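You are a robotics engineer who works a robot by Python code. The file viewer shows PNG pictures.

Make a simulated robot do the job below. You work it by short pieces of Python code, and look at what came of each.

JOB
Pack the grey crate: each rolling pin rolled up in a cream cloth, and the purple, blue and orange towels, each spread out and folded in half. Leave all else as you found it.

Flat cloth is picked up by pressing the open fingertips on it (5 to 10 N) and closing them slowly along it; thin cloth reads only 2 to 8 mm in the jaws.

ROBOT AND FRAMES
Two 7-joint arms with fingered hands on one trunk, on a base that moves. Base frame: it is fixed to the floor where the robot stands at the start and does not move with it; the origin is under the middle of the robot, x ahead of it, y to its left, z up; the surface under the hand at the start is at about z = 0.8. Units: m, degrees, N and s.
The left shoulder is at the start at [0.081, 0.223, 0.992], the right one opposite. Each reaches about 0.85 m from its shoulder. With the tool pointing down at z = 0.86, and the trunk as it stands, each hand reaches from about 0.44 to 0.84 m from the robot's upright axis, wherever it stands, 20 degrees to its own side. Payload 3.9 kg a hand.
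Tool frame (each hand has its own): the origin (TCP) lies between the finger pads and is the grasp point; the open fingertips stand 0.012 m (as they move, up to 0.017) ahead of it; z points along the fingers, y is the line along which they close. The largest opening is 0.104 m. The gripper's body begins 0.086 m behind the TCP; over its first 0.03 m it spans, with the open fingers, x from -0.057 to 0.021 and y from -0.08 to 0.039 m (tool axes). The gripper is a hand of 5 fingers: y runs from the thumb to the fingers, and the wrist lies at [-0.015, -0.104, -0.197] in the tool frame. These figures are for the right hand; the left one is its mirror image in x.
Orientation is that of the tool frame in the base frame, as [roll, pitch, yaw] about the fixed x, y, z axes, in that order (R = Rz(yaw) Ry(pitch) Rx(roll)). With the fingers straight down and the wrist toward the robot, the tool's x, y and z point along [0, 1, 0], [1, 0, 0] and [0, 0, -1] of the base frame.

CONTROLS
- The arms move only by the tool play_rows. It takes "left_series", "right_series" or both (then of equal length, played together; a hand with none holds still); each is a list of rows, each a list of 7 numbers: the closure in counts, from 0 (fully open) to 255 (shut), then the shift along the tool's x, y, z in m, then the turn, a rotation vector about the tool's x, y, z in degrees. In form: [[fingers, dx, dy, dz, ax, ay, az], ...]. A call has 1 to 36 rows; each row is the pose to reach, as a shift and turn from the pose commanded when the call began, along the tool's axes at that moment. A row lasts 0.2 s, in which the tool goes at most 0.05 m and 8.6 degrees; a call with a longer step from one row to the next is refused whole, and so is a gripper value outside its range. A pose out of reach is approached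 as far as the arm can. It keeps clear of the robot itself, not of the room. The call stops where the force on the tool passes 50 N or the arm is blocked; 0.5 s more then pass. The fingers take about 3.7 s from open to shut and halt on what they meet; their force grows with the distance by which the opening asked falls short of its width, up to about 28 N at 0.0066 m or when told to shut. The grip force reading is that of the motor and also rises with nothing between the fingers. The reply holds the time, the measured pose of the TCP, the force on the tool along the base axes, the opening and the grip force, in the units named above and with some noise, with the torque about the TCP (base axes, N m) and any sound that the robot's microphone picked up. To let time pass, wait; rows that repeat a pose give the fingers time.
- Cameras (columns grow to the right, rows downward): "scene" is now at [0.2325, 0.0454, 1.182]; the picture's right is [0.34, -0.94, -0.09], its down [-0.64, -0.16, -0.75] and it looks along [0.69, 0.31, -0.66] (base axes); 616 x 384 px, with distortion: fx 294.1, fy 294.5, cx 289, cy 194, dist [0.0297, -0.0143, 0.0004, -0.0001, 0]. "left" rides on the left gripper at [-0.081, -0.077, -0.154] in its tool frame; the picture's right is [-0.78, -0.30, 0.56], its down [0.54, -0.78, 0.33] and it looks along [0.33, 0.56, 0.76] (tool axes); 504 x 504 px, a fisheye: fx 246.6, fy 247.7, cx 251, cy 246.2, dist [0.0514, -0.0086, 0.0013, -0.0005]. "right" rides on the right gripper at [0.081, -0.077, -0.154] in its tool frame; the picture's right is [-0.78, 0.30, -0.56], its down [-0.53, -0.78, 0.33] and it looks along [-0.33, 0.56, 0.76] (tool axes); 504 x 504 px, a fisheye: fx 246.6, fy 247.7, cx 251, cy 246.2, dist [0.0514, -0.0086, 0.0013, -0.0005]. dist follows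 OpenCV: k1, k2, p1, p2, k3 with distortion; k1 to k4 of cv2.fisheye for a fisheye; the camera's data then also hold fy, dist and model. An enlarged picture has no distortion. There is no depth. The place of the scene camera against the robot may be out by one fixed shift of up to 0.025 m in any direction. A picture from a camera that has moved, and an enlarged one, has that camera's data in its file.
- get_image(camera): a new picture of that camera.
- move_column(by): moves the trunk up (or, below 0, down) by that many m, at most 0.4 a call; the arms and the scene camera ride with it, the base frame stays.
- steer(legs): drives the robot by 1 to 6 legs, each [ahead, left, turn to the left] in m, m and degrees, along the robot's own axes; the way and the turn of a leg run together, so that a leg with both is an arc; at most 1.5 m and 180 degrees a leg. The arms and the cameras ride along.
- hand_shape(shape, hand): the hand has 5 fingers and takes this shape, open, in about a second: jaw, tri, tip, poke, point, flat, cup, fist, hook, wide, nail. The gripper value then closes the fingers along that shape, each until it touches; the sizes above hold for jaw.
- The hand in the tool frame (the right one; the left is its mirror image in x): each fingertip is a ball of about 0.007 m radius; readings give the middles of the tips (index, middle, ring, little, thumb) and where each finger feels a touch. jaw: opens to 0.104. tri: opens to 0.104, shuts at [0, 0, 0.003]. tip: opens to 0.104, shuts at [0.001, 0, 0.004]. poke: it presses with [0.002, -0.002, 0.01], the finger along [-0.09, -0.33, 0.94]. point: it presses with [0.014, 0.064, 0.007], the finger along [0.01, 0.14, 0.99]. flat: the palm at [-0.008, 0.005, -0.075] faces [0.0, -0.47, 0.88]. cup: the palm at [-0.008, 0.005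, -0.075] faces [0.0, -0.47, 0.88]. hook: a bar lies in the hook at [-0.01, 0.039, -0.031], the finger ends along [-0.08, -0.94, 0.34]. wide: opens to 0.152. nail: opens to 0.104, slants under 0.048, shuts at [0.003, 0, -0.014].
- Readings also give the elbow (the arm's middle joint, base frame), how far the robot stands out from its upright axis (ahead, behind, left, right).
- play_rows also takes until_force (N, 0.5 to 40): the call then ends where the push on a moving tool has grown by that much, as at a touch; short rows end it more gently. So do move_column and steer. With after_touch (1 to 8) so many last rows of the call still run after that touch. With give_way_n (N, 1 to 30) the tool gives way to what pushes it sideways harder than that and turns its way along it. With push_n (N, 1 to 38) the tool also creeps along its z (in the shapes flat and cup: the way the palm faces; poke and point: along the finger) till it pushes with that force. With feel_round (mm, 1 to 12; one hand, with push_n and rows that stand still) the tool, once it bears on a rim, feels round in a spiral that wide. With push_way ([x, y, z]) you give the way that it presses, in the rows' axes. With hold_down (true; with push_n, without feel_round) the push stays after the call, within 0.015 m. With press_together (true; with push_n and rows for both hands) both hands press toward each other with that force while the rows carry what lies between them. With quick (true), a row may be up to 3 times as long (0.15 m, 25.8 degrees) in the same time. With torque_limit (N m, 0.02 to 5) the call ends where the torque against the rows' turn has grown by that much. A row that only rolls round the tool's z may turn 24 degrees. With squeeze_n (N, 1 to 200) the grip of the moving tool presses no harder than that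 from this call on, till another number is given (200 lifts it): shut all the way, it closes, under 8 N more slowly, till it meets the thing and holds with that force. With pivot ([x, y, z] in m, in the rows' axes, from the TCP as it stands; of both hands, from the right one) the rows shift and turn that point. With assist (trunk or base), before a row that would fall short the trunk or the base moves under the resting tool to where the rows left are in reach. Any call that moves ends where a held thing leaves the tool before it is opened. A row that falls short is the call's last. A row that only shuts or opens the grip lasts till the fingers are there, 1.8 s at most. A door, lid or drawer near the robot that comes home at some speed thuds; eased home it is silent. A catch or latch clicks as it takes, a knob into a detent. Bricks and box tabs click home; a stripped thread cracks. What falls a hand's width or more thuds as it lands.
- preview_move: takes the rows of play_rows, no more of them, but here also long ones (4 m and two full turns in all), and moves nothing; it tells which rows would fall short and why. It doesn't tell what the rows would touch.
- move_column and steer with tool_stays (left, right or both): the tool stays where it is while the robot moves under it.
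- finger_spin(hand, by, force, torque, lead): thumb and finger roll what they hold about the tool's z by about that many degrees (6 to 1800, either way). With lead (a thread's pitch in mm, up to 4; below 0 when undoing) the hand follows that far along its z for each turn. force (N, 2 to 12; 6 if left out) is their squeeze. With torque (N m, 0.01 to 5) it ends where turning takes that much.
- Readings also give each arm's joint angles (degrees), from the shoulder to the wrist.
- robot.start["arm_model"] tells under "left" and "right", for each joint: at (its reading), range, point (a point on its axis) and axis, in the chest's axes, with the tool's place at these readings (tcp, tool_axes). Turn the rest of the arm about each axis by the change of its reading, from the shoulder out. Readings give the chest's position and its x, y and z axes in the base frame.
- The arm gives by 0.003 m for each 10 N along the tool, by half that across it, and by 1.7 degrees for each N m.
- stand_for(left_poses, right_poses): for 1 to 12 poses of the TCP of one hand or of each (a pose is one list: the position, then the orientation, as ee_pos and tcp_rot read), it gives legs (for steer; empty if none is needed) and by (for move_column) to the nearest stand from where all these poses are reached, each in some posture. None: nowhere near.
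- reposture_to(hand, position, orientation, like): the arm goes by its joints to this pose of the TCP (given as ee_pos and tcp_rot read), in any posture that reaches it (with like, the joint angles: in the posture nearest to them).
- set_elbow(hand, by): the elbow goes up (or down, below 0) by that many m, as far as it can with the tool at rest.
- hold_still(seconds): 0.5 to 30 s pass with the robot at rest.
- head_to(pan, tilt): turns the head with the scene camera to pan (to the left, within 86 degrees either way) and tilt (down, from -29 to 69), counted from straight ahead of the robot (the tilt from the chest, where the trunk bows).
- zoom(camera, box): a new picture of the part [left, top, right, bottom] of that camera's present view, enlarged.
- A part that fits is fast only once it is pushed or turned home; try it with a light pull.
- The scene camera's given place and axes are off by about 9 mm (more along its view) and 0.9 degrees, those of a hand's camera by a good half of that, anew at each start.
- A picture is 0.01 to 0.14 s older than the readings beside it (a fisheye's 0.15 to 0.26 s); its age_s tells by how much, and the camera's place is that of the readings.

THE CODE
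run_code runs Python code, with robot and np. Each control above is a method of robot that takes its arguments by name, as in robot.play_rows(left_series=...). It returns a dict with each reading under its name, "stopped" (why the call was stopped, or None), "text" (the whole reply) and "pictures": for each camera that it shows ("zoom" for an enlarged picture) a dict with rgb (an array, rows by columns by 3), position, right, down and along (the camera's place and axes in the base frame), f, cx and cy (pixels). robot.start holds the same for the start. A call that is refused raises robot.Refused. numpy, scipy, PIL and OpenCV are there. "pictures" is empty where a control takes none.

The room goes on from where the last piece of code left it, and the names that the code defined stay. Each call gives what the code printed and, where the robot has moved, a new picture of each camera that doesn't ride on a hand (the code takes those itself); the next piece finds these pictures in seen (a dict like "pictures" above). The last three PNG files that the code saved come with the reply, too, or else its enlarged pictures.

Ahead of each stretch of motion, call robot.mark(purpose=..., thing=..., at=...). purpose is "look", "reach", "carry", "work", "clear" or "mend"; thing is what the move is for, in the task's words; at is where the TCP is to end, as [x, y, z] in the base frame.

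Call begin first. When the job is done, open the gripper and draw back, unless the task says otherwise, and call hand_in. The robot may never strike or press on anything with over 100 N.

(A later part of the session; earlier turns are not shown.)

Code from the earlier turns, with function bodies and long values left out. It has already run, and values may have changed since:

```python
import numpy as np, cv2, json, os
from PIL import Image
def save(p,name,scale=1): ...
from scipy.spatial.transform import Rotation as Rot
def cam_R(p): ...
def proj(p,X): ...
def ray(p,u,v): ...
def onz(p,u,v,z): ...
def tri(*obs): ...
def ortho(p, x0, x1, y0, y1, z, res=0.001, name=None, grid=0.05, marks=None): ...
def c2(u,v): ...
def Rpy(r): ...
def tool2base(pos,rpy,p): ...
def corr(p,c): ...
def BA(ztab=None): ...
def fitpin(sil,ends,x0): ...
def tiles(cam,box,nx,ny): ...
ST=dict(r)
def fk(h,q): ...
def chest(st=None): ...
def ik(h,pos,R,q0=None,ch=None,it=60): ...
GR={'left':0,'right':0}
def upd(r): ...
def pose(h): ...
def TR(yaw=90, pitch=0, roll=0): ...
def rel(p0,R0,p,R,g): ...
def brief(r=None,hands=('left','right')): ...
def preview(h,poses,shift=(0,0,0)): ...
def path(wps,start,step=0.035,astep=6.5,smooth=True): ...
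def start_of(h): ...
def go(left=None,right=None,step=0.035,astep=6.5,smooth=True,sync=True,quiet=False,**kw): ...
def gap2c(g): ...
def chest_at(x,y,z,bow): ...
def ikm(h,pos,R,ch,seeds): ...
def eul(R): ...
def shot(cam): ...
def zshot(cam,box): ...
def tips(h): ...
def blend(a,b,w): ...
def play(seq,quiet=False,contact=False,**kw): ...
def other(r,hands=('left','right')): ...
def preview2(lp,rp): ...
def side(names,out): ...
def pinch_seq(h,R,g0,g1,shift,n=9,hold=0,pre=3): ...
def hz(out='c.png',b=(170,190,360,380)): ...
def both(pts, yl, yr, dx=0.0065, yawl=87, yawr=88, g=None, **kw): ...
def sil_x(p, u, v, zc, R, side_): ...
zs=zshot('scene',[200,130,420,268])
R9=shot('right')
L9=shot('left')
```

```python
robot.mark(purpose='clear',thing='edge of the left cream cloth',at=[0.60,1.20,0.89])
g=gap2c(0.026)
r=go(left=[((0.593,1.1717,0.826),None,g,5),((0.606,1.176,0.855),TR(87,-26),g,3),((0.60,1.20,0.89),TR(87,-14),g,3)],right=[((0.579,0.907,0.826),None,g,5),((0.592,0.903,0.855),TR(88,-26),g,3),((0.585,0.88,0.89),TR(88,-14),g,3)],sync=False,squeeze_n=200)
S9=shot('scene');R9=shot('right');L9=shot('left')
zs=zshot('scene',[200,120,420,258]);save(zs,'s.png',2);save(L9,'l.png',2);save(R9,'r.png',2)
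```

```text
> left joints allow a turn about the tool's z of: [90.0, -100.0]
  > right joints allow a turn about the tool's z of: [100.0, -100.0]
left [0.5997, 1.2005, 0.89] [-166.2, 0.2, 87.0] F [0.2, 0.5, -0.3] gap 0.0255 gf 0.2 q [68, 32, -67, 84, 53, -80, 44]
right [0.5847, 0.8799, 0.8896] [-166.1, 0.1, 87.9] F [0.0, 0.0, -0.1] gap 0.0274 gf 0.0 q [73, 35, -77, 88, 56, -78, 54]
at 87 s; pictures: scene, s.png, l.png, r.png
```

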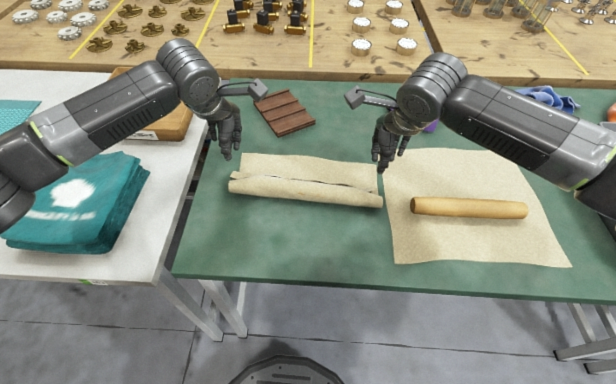

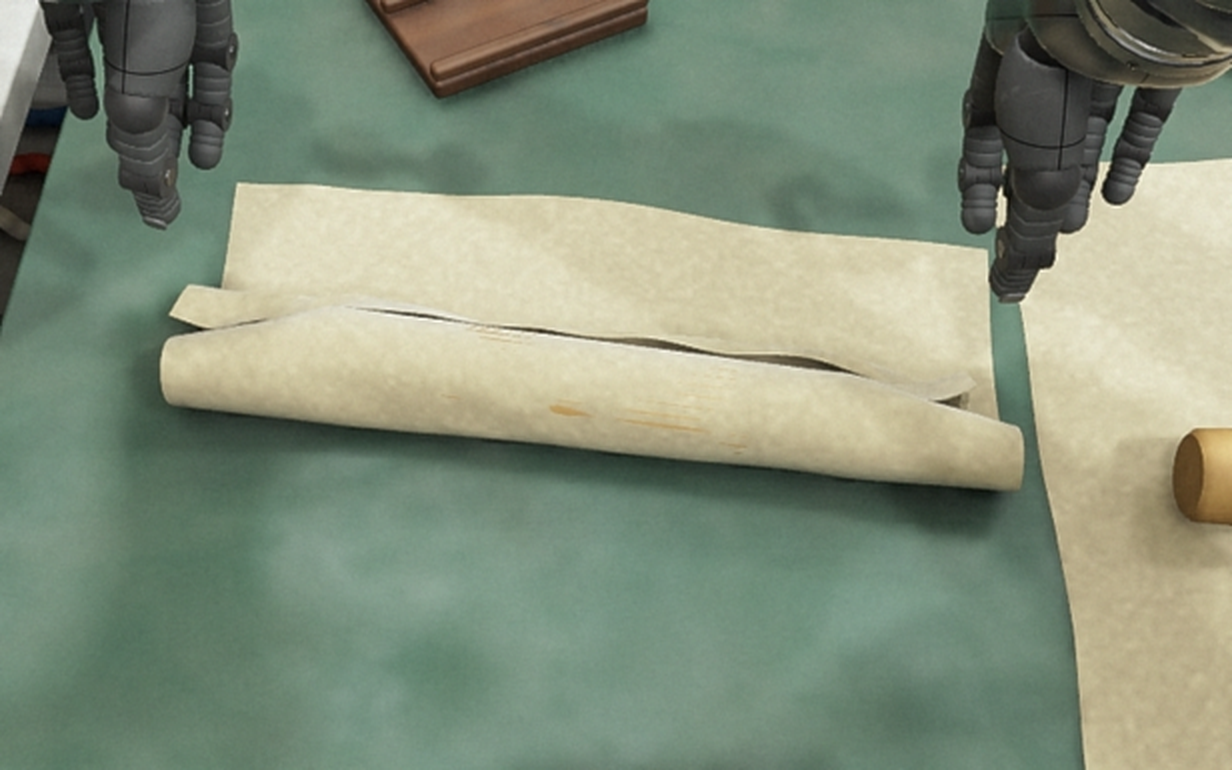

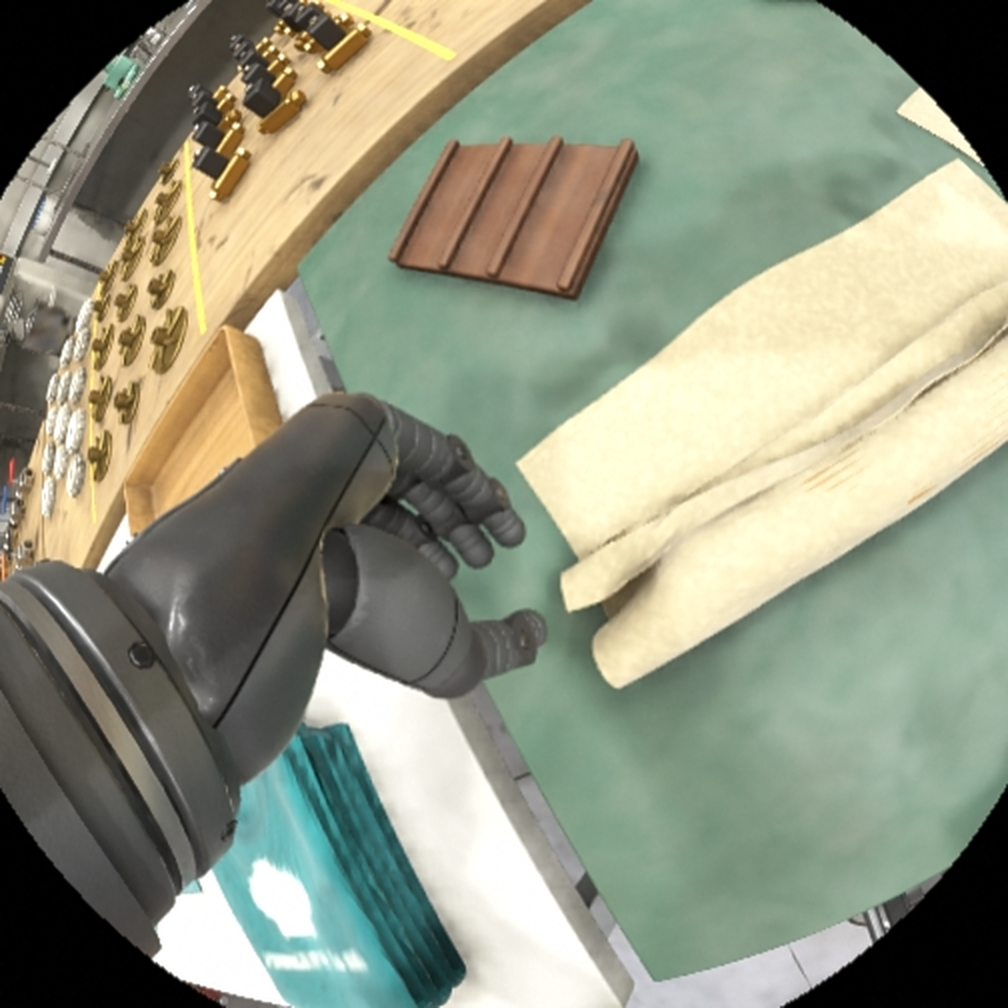

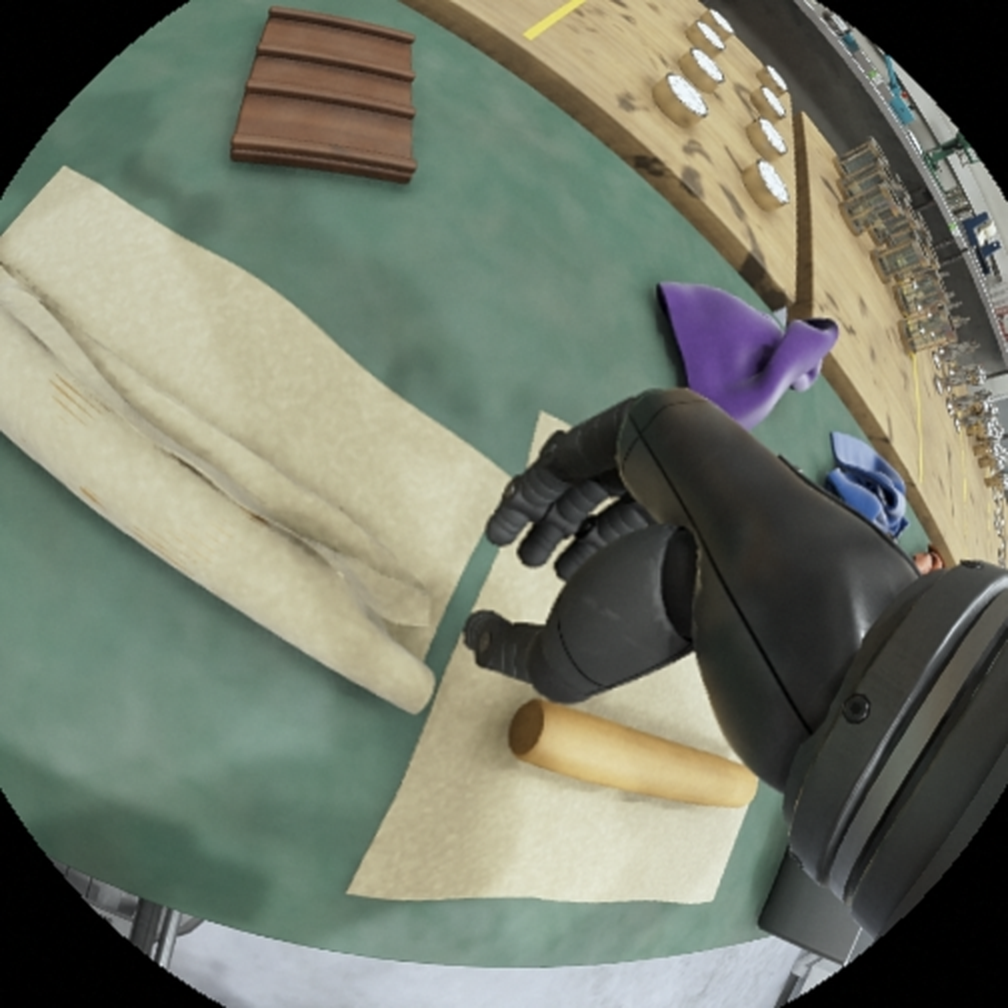

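```python
robot.mark(purpose='reach',thing='rolling pin under the cloth, to roll it',at=[0.47,1.05,0.85])
r=other(robot.hand_shape(shape='flat',hand='right'),[]);GR['right']=0;brief(r,['right'])
print(ST['right_fingertips'])
for u,v in((300,419),(600,452),(880,481)): print(sil_x(zs,*c2(u,v),0.8225,0.0215,1))
for u,v in((400,313),(600,340),(800,367)): print(sil_x(zs,*c2(u,v),0.8225,0.0215,-1))
ortho(R9,0.45,0.72,0.83,1.25,0.803,0.0006,'/tmp/w/a.png',0.02);ortho(L9,0.45,0.72,0.83,1.25,0.803,0.0006,'/tmp/w/b.png',0.02)
side(['/tmp/w/a.png','/tmp/w/b.png'],'d.png')
save(shot('right'),'r.png',2);save(zshot('scene',[320,50,480,200]),'s.png',2)
```

```text
right [0.585, 0.8799, 0.8898] [-166.0, 0.1, 87.9] F [0.0, 0.0, -0.3] gap 0.096 gf 0.1 q [73, 35, -77, 88, 56, -78, 54]
[[0.0105, 0.0908, -0.0189], [-0.0115, 0.104, -0.0163], [-0.0318, 0.0897, -0.0148], [-0.054, 0.0697, -0.0315], [0.0428, 0.0539, -0.0458]]
(np.float64(0.5574), np.float64(1.1495))
(np.float64(0.5496), np.float64(1.0267))
(np.float64(0.5435), np.float64(0.9155))
(np.float64(0.5605), np.float64(1.1111))
(np.float64(0.5521), np.float64(1.0293))
(np.float64(0.544), np.float64(0.9494))
at 88 s; pictures: scene, d.png, r.png, s.png
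```

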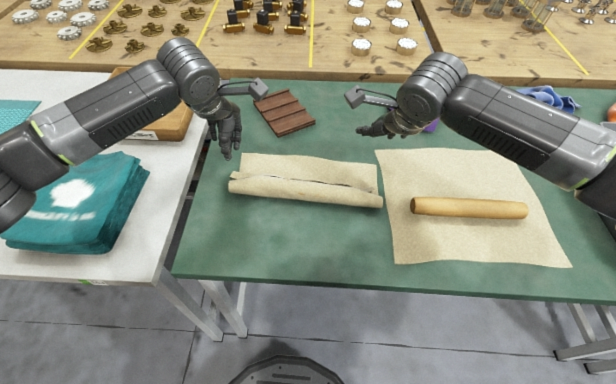

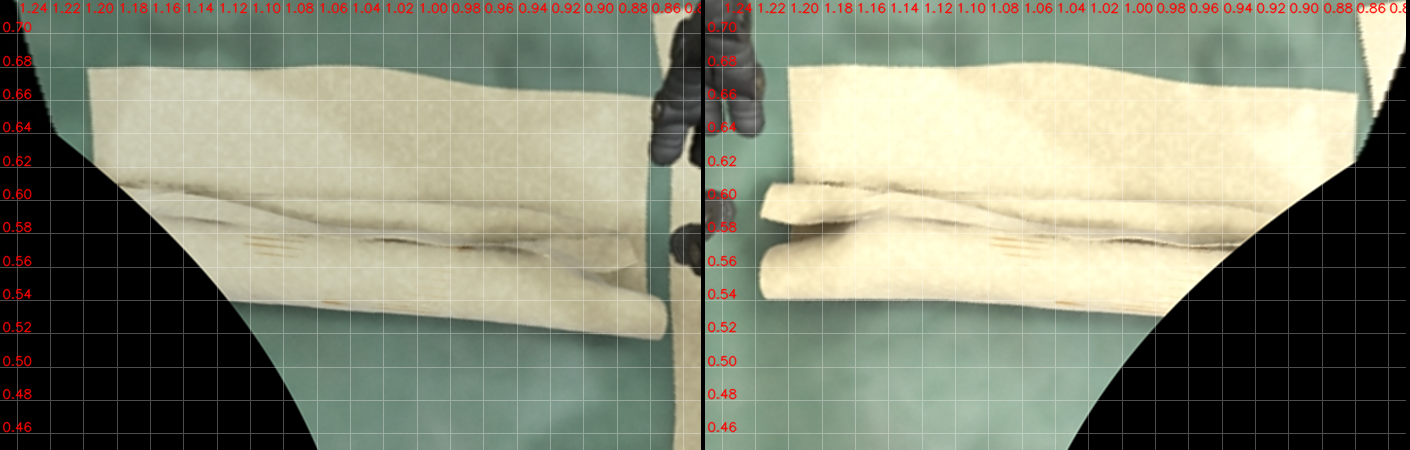

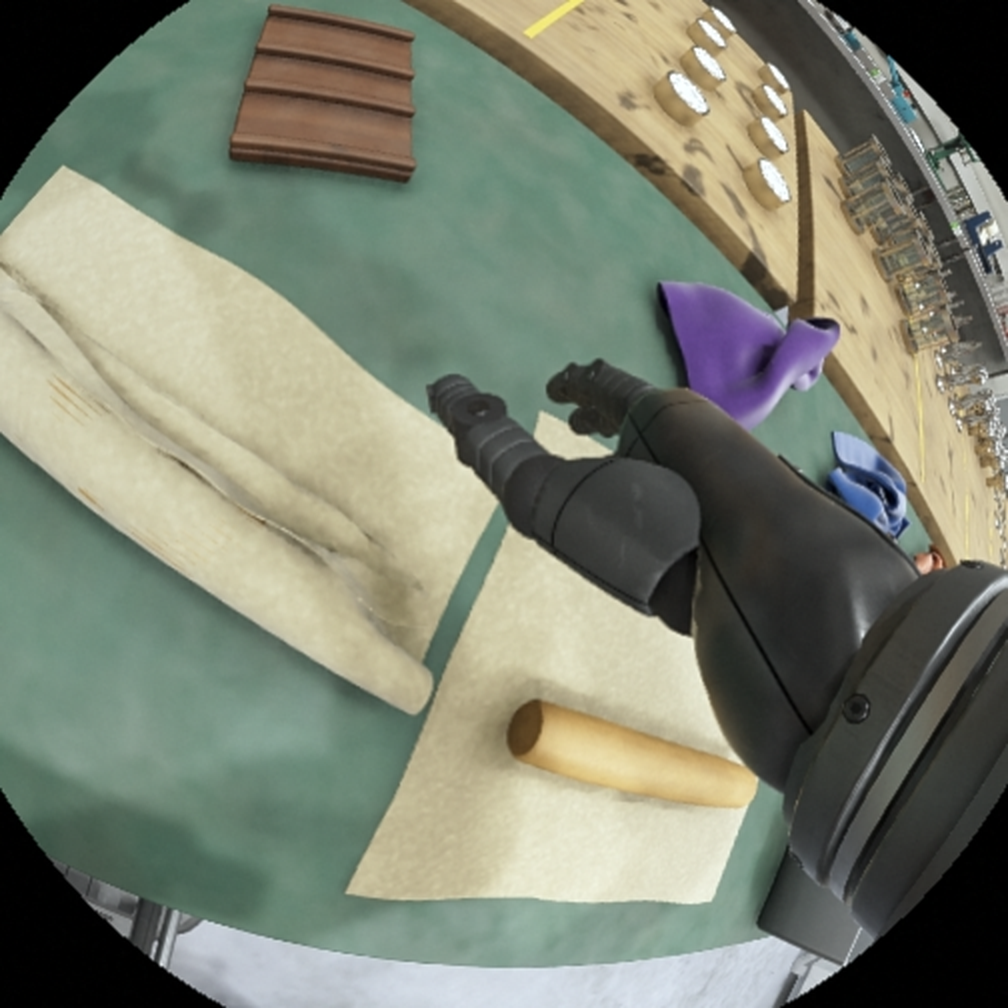

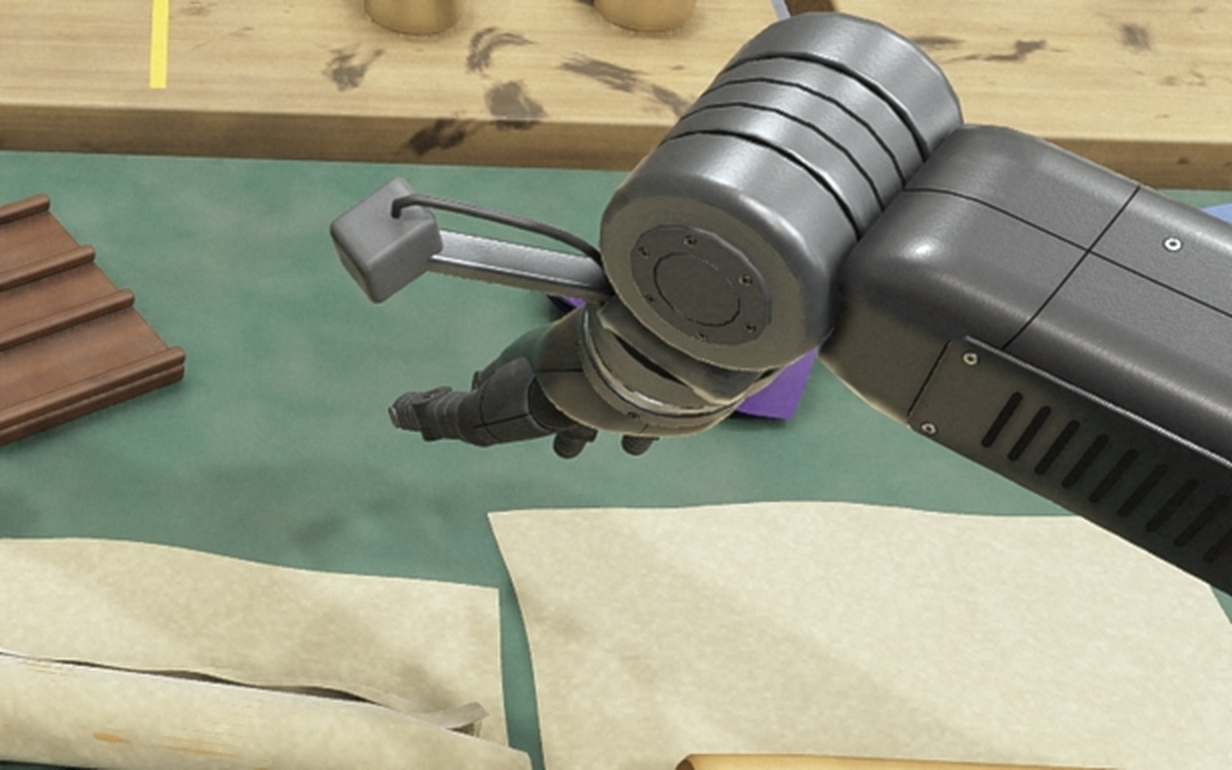

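```python
RF=TR(86,33)
def flat_tcp(xc,yc,ztop,f,R,n=-0.053,lat=-0.010):
    # TCP so that the hand point (lat, f along the fingers, n along the palm's normal) lies at xc,yc,ztop
    loc=np.array([lat,0,0])+f*np.array([0,0.882,0.471])+n*np.array([0,-0.471,0.882])
    return np.array([xc,yc,ztop])-R@loc
P0=flat_tcp(0.552,1.04,0.844,0.064,RF);print(P0)
dirr=np.array([np.cos(np.radians(-4)),np.sin(np.radians(-4)),0])
print(preview('right',[(P0+[0,0,0.03],RF),(P0,RF),(P0+0.15*dirr,RF),(P0+0.29*dirr,RF)]))
for s in (0,0.15,0.29):
    q,e,el=ik('right',P0+s*dirr,RF);print(q.round(),e,el.round(2))
```

```text
[0.49360695 1.05410766 0.78573678]
right hand would fall short: row 4 (row 4: the arm is stretched; short by 0.015 m and 0.0 degrees; the last pose is in reach with the trunk moved by -0.1 m; with assist the robot looks for a place from which the rows are in reach)
right fingertips at the last pose, as now bent (base frame): [[0.849, 1.04, 0.852], [0.86, 1.017, 0.857], [0.847, 0.997, 0.849], [0.82, 0.977, 0.85], [0.806, 1.075, 0.854]]
[ 26.  12. -72.  97. -42. -78.  82.] 3.2890012925333626e-16 [0.19 0.77 0.9 ]
[ 45.   7. -74.  70. -28. -62.  89.] 2.534214908142224e-16 [0.28 0.79 0.95]
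[ 62. -18. -40.   4. -68. -25. 107.] 0.022726459742621774 [0.32 0.9  1.01]
at 88 s; pictures: scene
```

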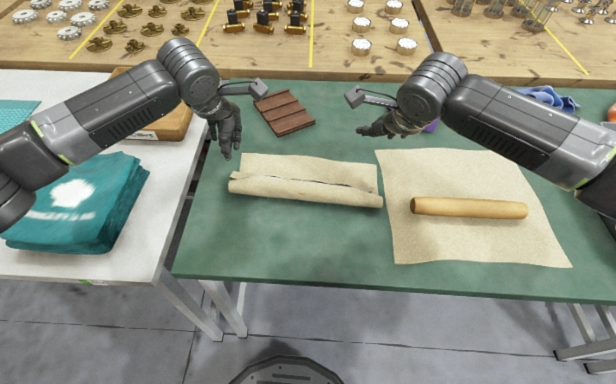

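```python
robot.mark(purpose='reach',thing='rolling pin under the cloth, to roll it',at=[float(x) for x in P0])
r=go(left=[((0.62,1.27,0.90),TR(70,-5),None,6)],right=[((0.53,0.98,0.855),TR(87,14),None,5),(P0+[0,0,0.012],RF,None,5)],sync=False)
r=go(right=[(P0+[0,0,-0.008],RF,None,5)],until_force=3)
L9=shot('left');save(L9,'l.png',2);save(zshot('scene',[200,120,420,258]),'s.png',2)
```

```text
> left joints allow a turn about the tool's z of: [80.0, -130.0]
  > right joints allow a turn about the tool's z of: [70.0, -120.0]
left [0.6207, 1.2694, 0.8999] [-174.8, 0.0, 70.2] F [0.0, 0.4, -0.1] gap 0.0255 gf 0.1 q [65, 43, -64, 84, 61, -65, 18]
right [0.4939, 1.0547, 0.7975] [146.9, 0.0, 86.1] F [0.6, 0.6, 0.8] gap 0.0 gf 0.2 q [52, 14, -102, 99, -22, -93, 104]
  > right joints allow a turn about the tool's z of: [80.0, -120.0]
right [0.4936, 1.0543, 0.7776] [146.9, 0.0, 86.1] F [0.8, 0.5, 0.9] gap 0.0 gf 0.1 q [50, 13, -102, 96, -23, -91, 105]
at 93 s; pictures: scene, l.png, s.png
```

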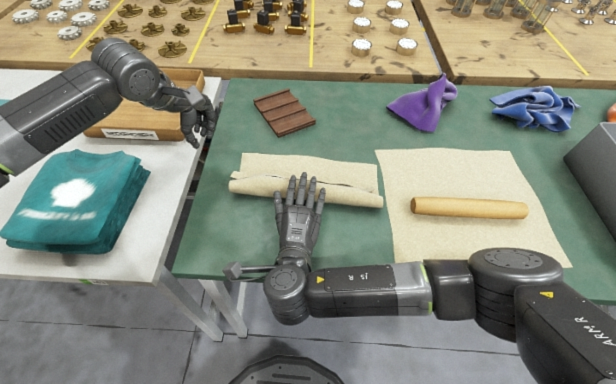

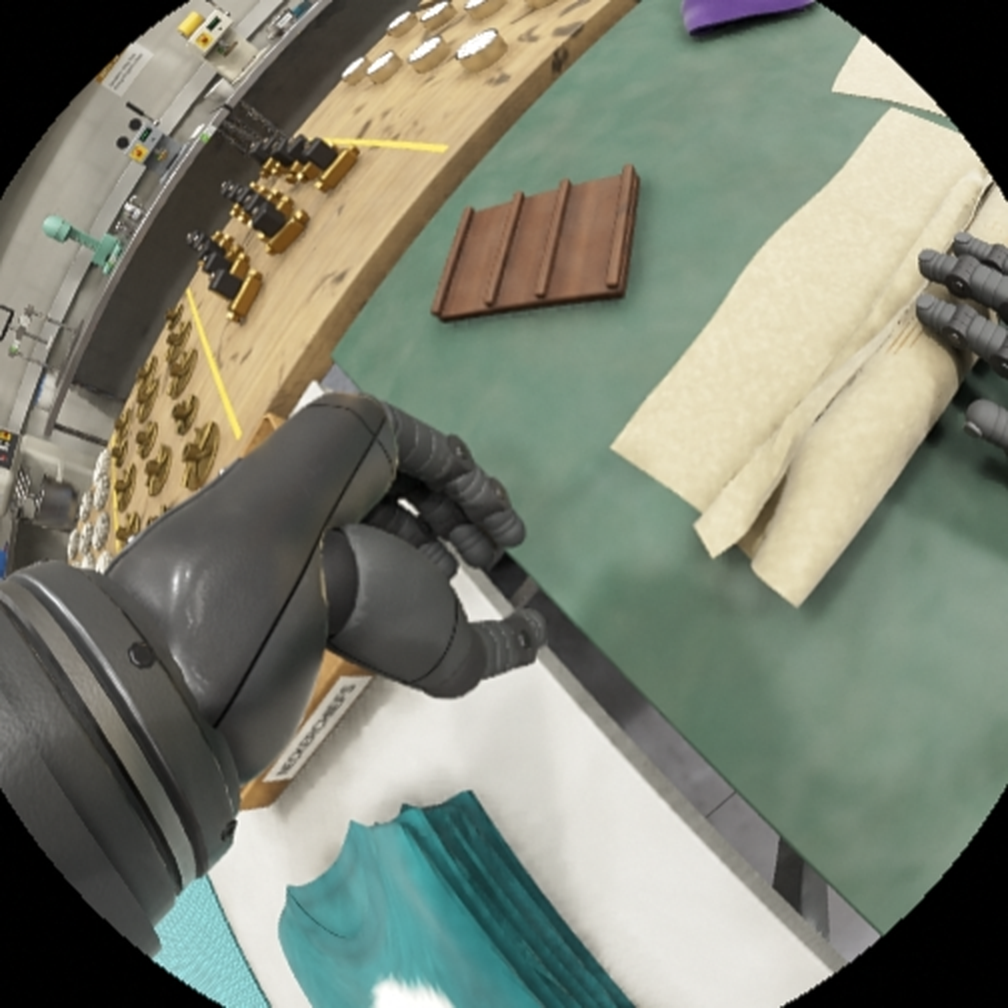

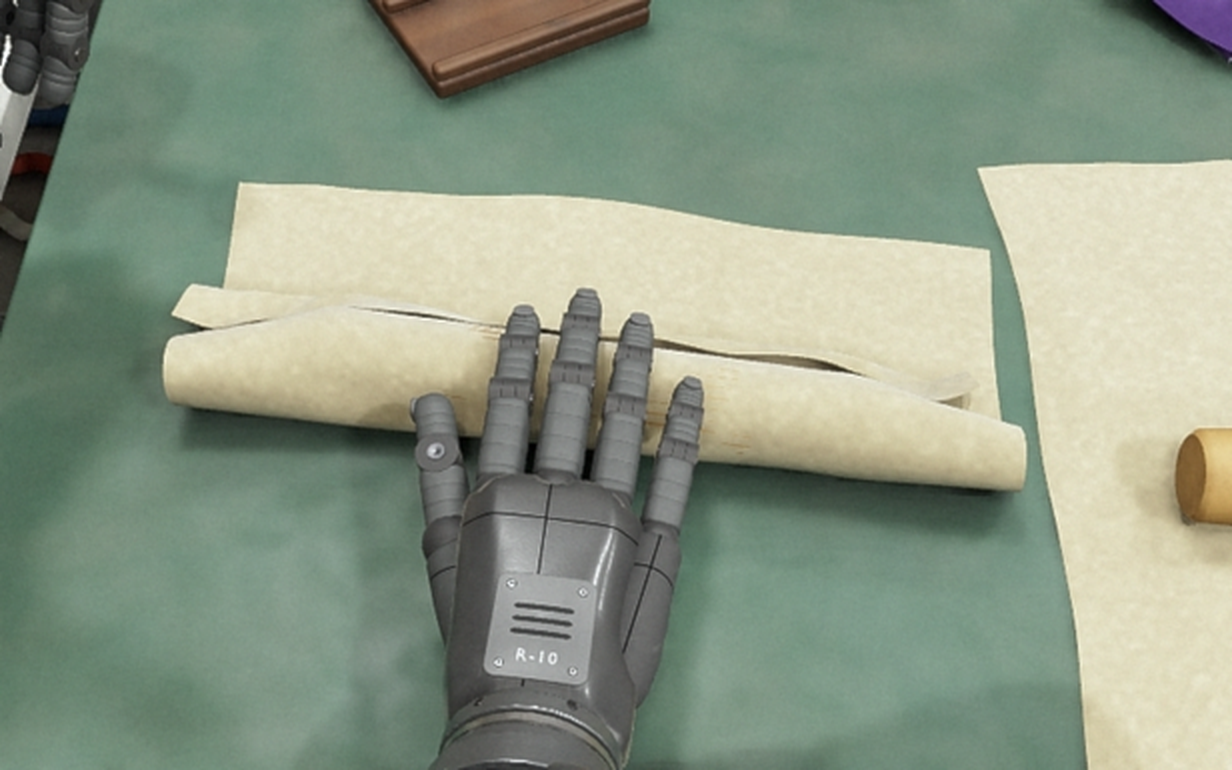

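```python
print(tips('right'))
robot.mark(purpose='work',thing='roll the rolling pin up in the left cream cloth',at=[float(x) for x in P0+0.14*dirr])
p=start_of('right')[0]
r=go(right=[(p,RF,None,3),(p+0.075*dirr,RF,None,9)],push_n=4,smooth=False)
print(tips('right'))
L9=shot('left');save(L9,'l.png',2);save(zshot('scene',[200,120,420,258]),'s.png',2);save(zshot('left',[310,60,504,320]),'z.png',2)
```

```text
[[0.5612 1.0621 0.8506]
 [0.5715 1.0378 0.8528]
 [0.5595 1.0171 0.8517]
 [0.5333 0.9972 0.8481]
 [0.5183 1.0943 0.848 ]]
  > right_touch: [-, -, -, -, [0.0374, 0.0451, -0.0453]]
  > right joints allow a turn about the tool's z of: [90.0, -230.0]
right [0.5696, 1.0494, 0.7777] [146.6, -0.5, 85.6] F [-0.1, -0.1, 6.6] gap 0.0 gf 0.1 q [53, 12, -97, 84, -20, -79, 105]
[[0.6368 1.056  0.8511]
 [0.6469 1.0316 0.8533]
 [0.6348 1.011  0.8519]
 [0.6084 0.9913 0.8479]
 [0.5936 1.0866 0.8487]]
at 96 s; pictures: scene, l.png, s.png, z.png
```

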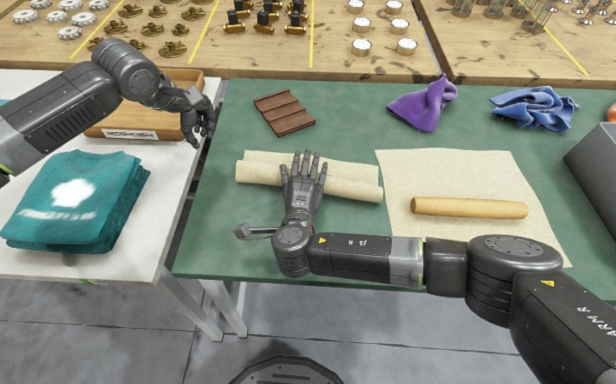

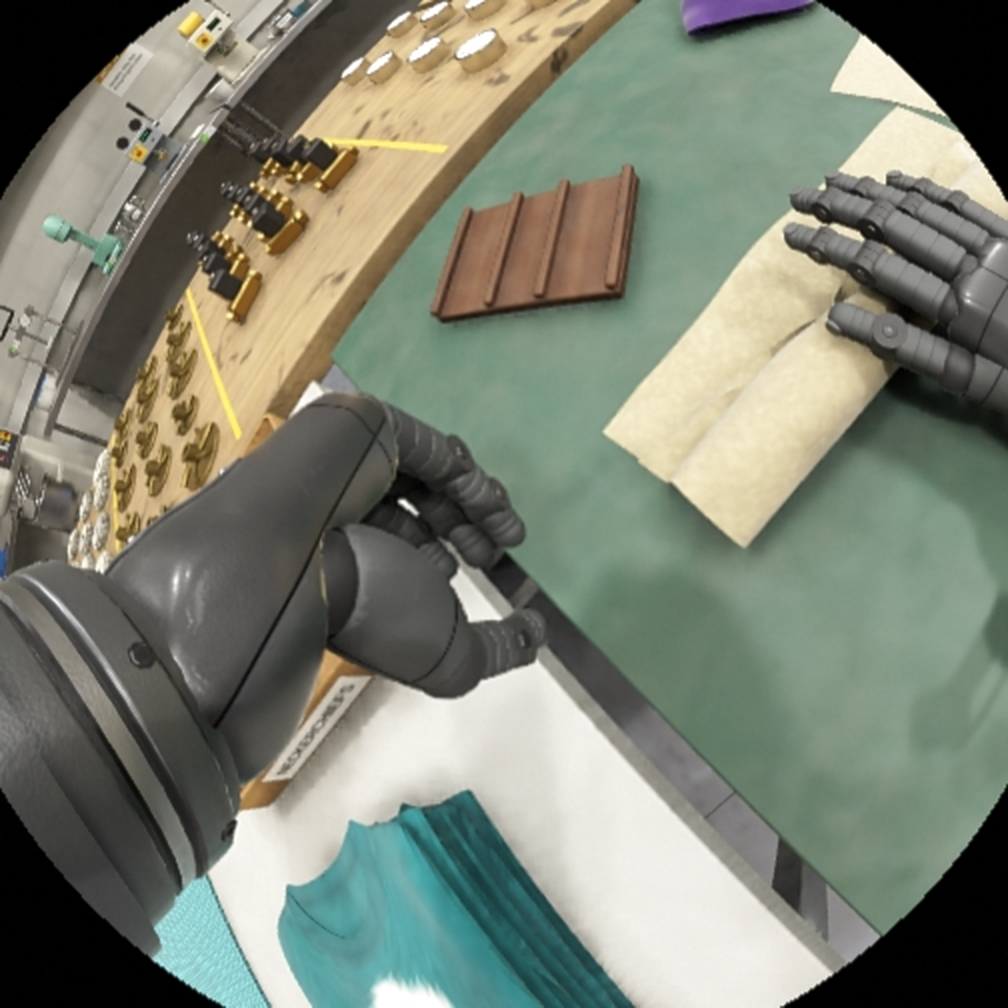

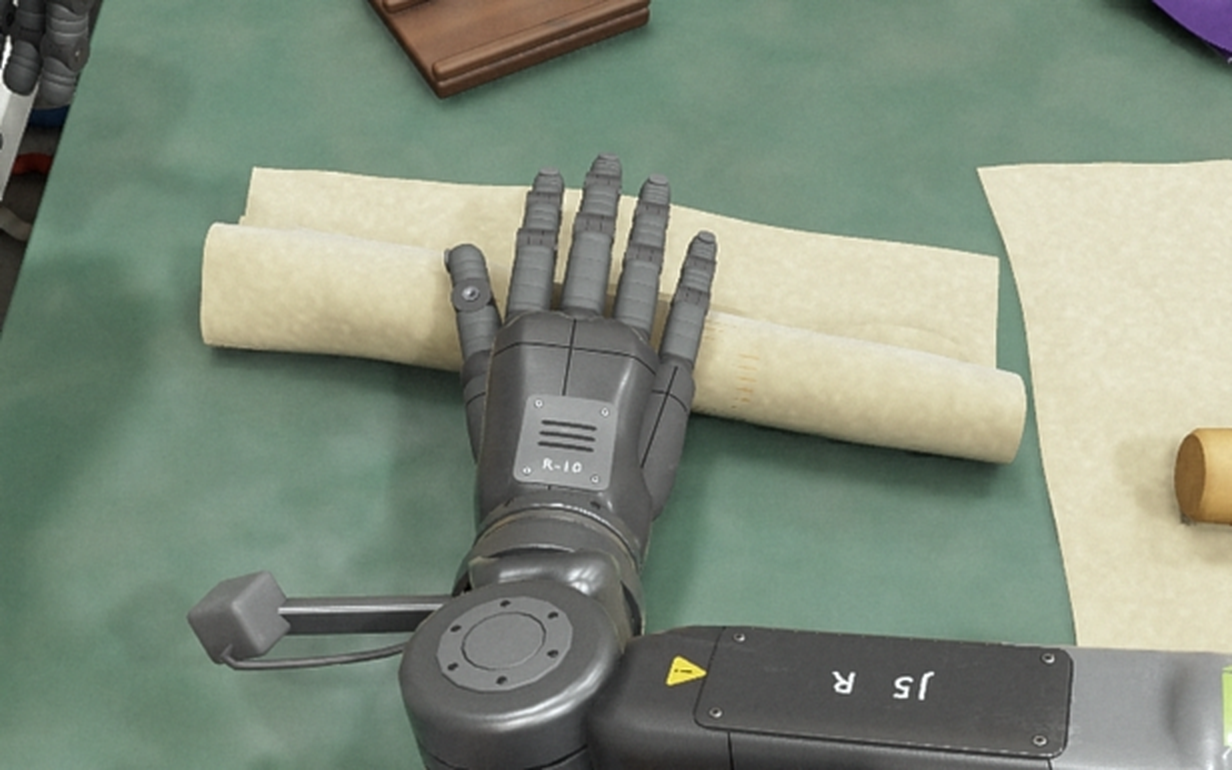

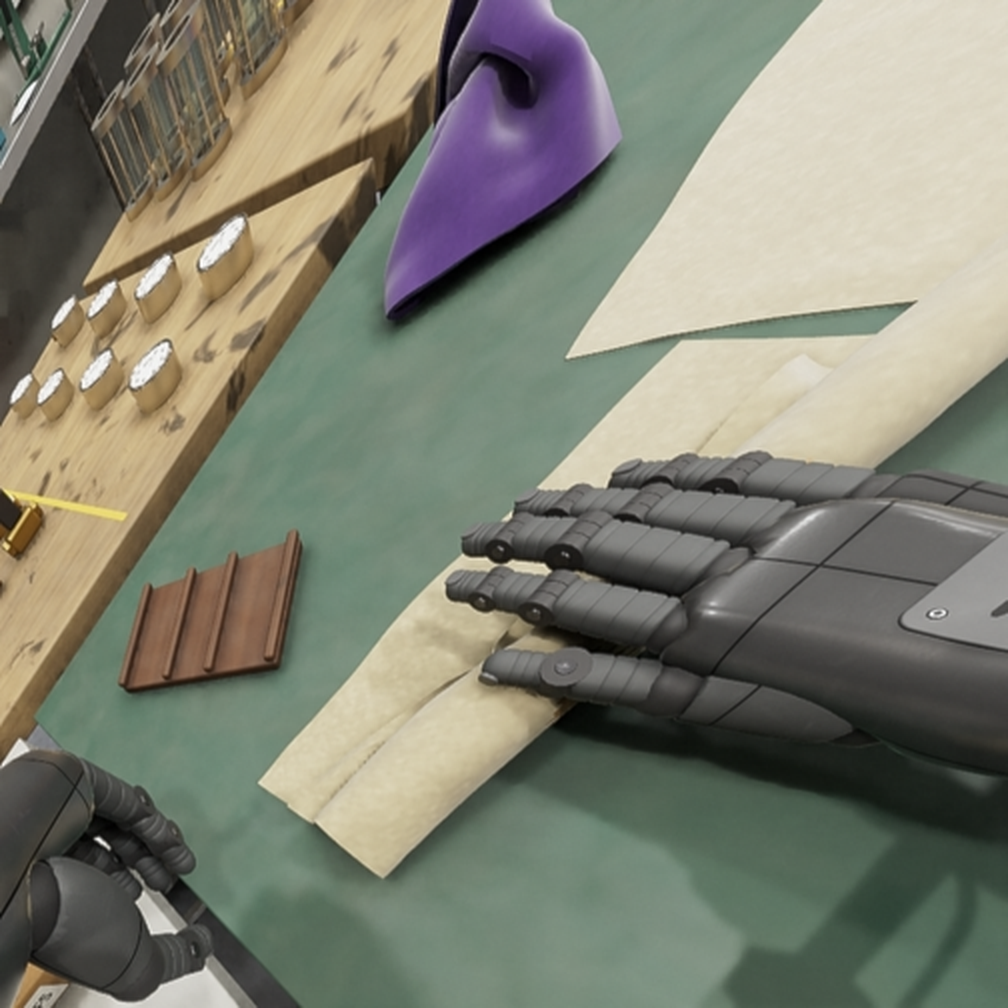

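```python
def enh(p,name,scale=2):
    im=np.asarray(p['rgb']).astype(np.float32);g=im.mean(2);bl=cv2.GaussianBlur(im,(0,0),12)
    o=np.clip(im+2.0*(cv2.GaussianBlur(im,(0,0),0.8)-bl),0,255).astype(np.uint8)
    Image.fromarray(o).resize((int(o.shape[1]*scale),int(o.shape[0]*scale)),Image.LANCZOS).save(name)
za=zshot('scene',[228,140,312,192]);enh(za,'a.png')
zb=zshot('scene',[308,150,392,202]);enh(zb,'b.png')
zc=zshot('left',[295,110,445,280]);enh(zc,'c.png')
```

```text
at 96 s; pictures: a.png, b.png, c.png
```

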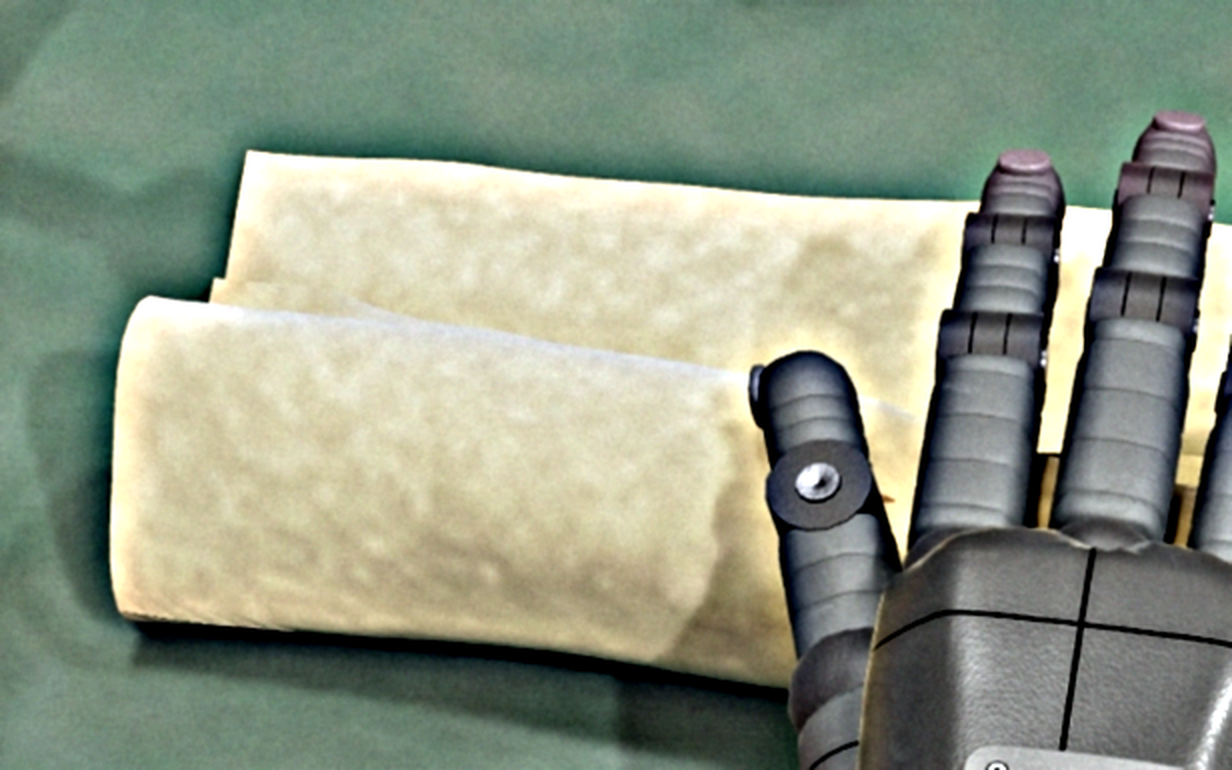

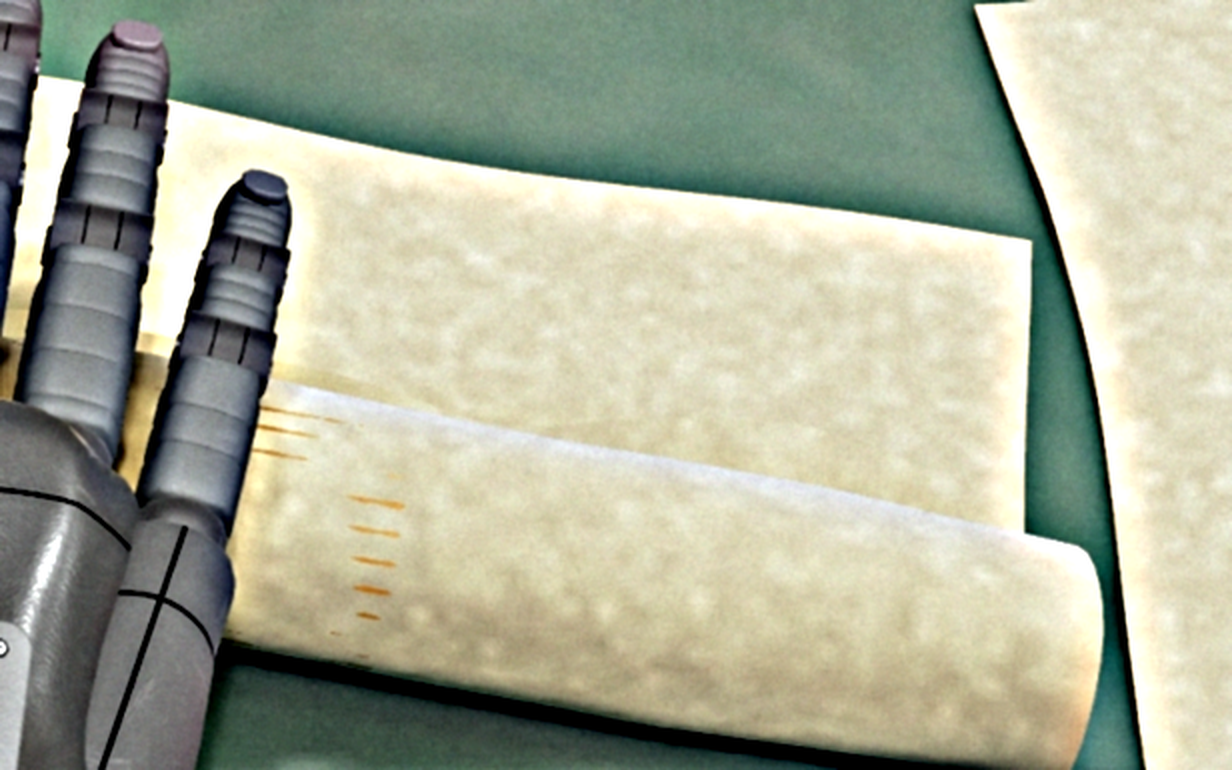

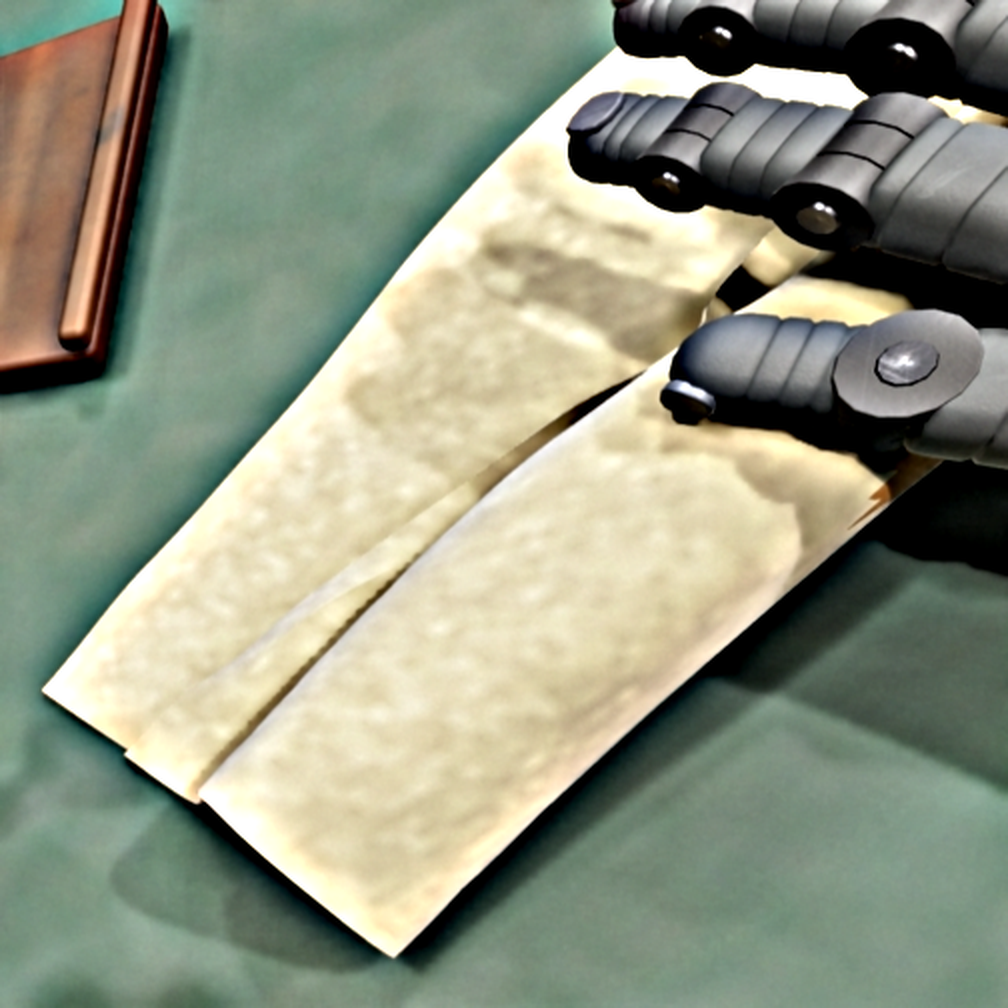

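```python
RF=TR(85,33,0)
RF=Rot.from_rotvec(np.radians(2)*np.array([1,0,0])).as_matrix()@RF   # thumb side up a little
dirr=np.array([np.cos(np.radians(-5)),np.sin(np.radians(-5)),0])
p=start_of('right')[0]
r=go(right=[(p+0.01*dirr,RF,None,2),(p+0.115*dirr,RF,None,12)],push_n=4,smooth=False)
print(tips('right'))
L9=shot('left');save(L9,'l.png',2);save(zshot('scene',[200,100,420,238]),'s.png',2)
```

```text
> right_touch: [-, -, -, -, [0.0366, 0.032, -0.0503]]
  > right joints allow a turn about the tool's z of: [50.0, -130.0]
right [0.6829, 1.0388, 0.7799] [147.4, -1.7, 85.2] F [-0.5, 0.4, 2.3] gap 0.0 gf 0.1 q [57, 6, -91, 59, -17, -59, 104]
   off right [-0.0013 -0.0006  0.0022]
[[0.7511 1.0434 0.8526]
 [0.761  1.0188 0.8541]
 [0.7487 0.9984 0.8524]
 [0.7221 0.979  0.8484]
 [0.708  1.0779 0.8514]]
at 100 s; pictures: scene, l.png, s.png
```

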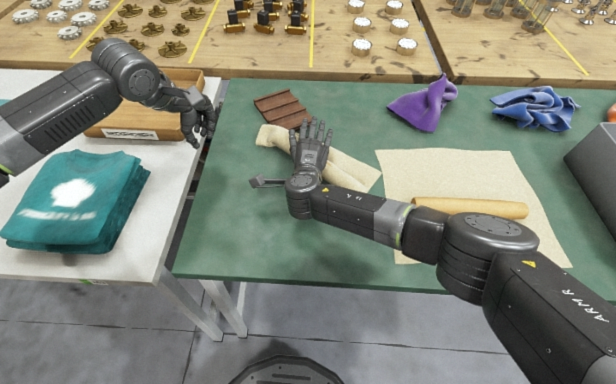

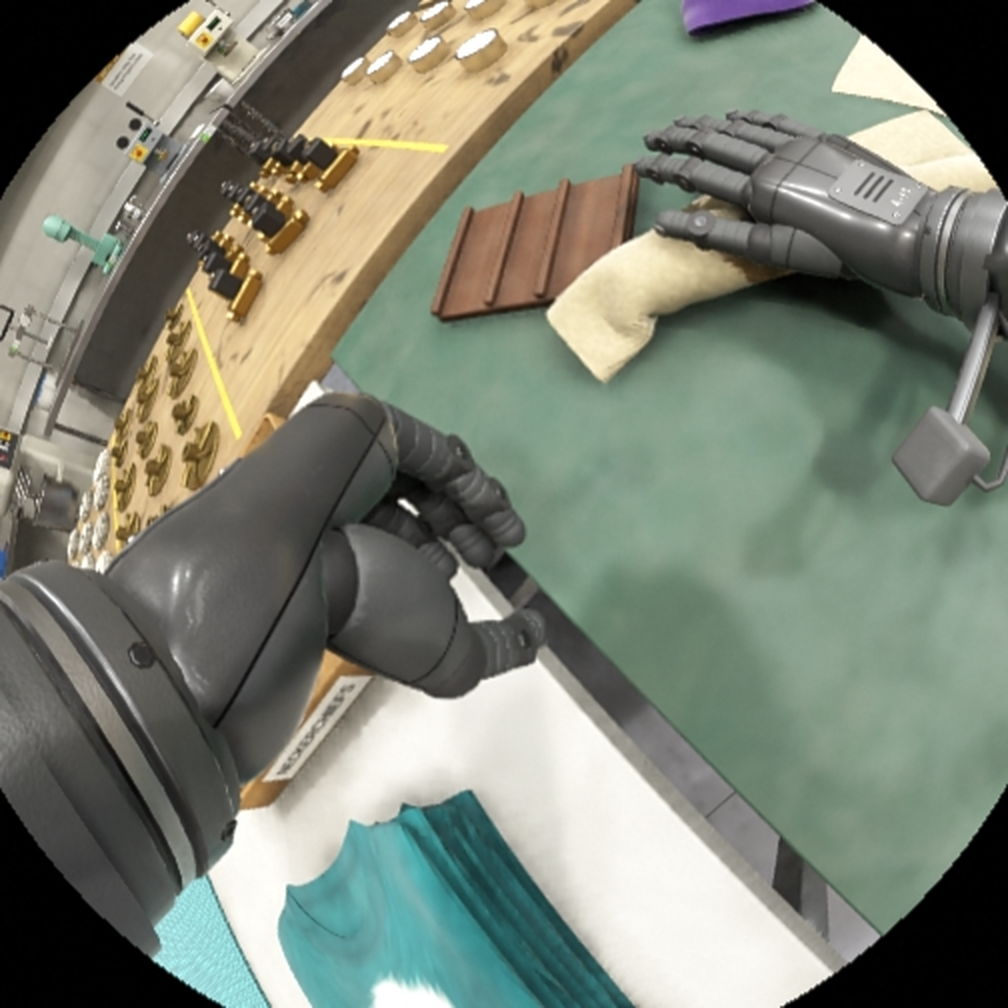

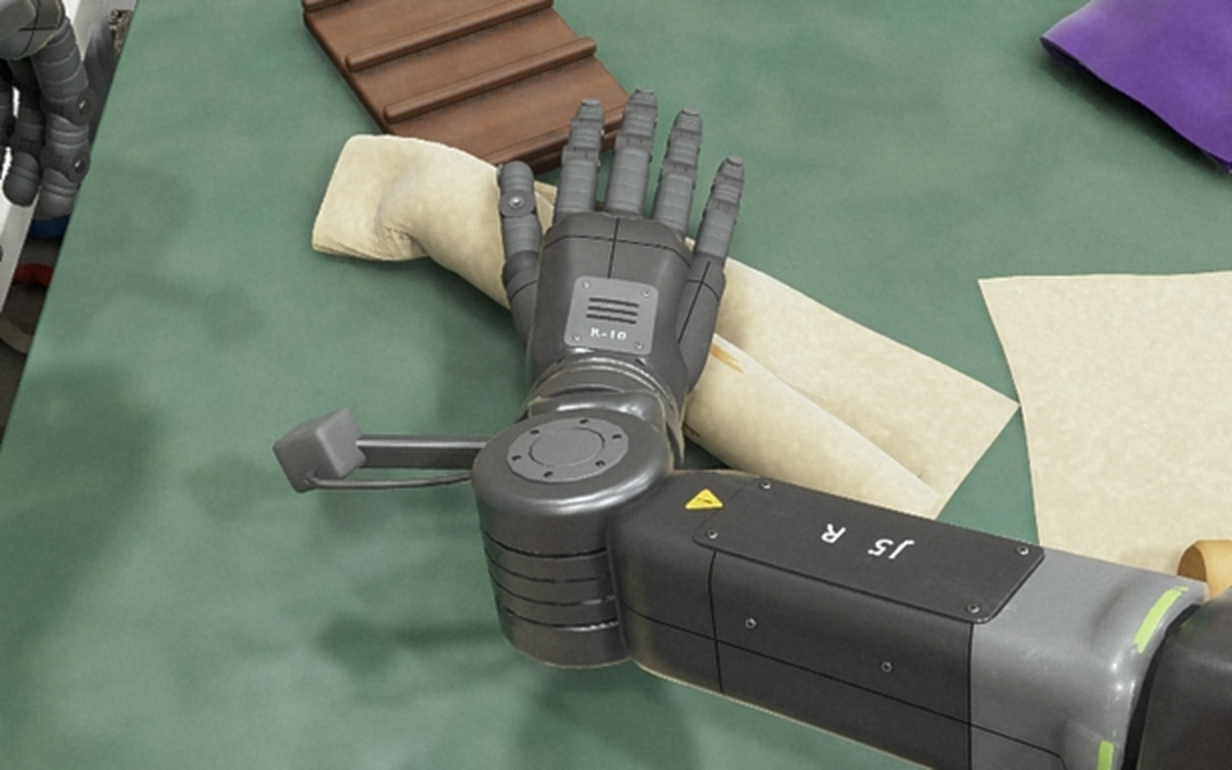

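```python
robot.mark(purpose='mend',thing='roll of the left cream cloth',at=[0.57,0.93,0.88])
p=start_of('right')[0]
r=go(right=[(p+[-0.005,0,0.035],RF,None,3),((0.57,0.93,0.88),TR(78,12),None)])
L9=shot('left');R9=shot('right');save(L9,'l.png',2);save(R9,'r.png',2);zs=zshot('scene',[230,100,410,212]);save(zs,'s.png',2)
```

```text
> right joints allow a turn about the tool's z of: [100.0, -230.0]
right [0.5694, 0.93, 0.8801] [167.9, 0.0, 77.8] F [0.1, 0.3, 0.1] gap 0.0 gf 0.1 q [63, 32, -81, 106, 16, -86, 86]
at 102 s; pictures: scene, l.png, r.png, s.png
```

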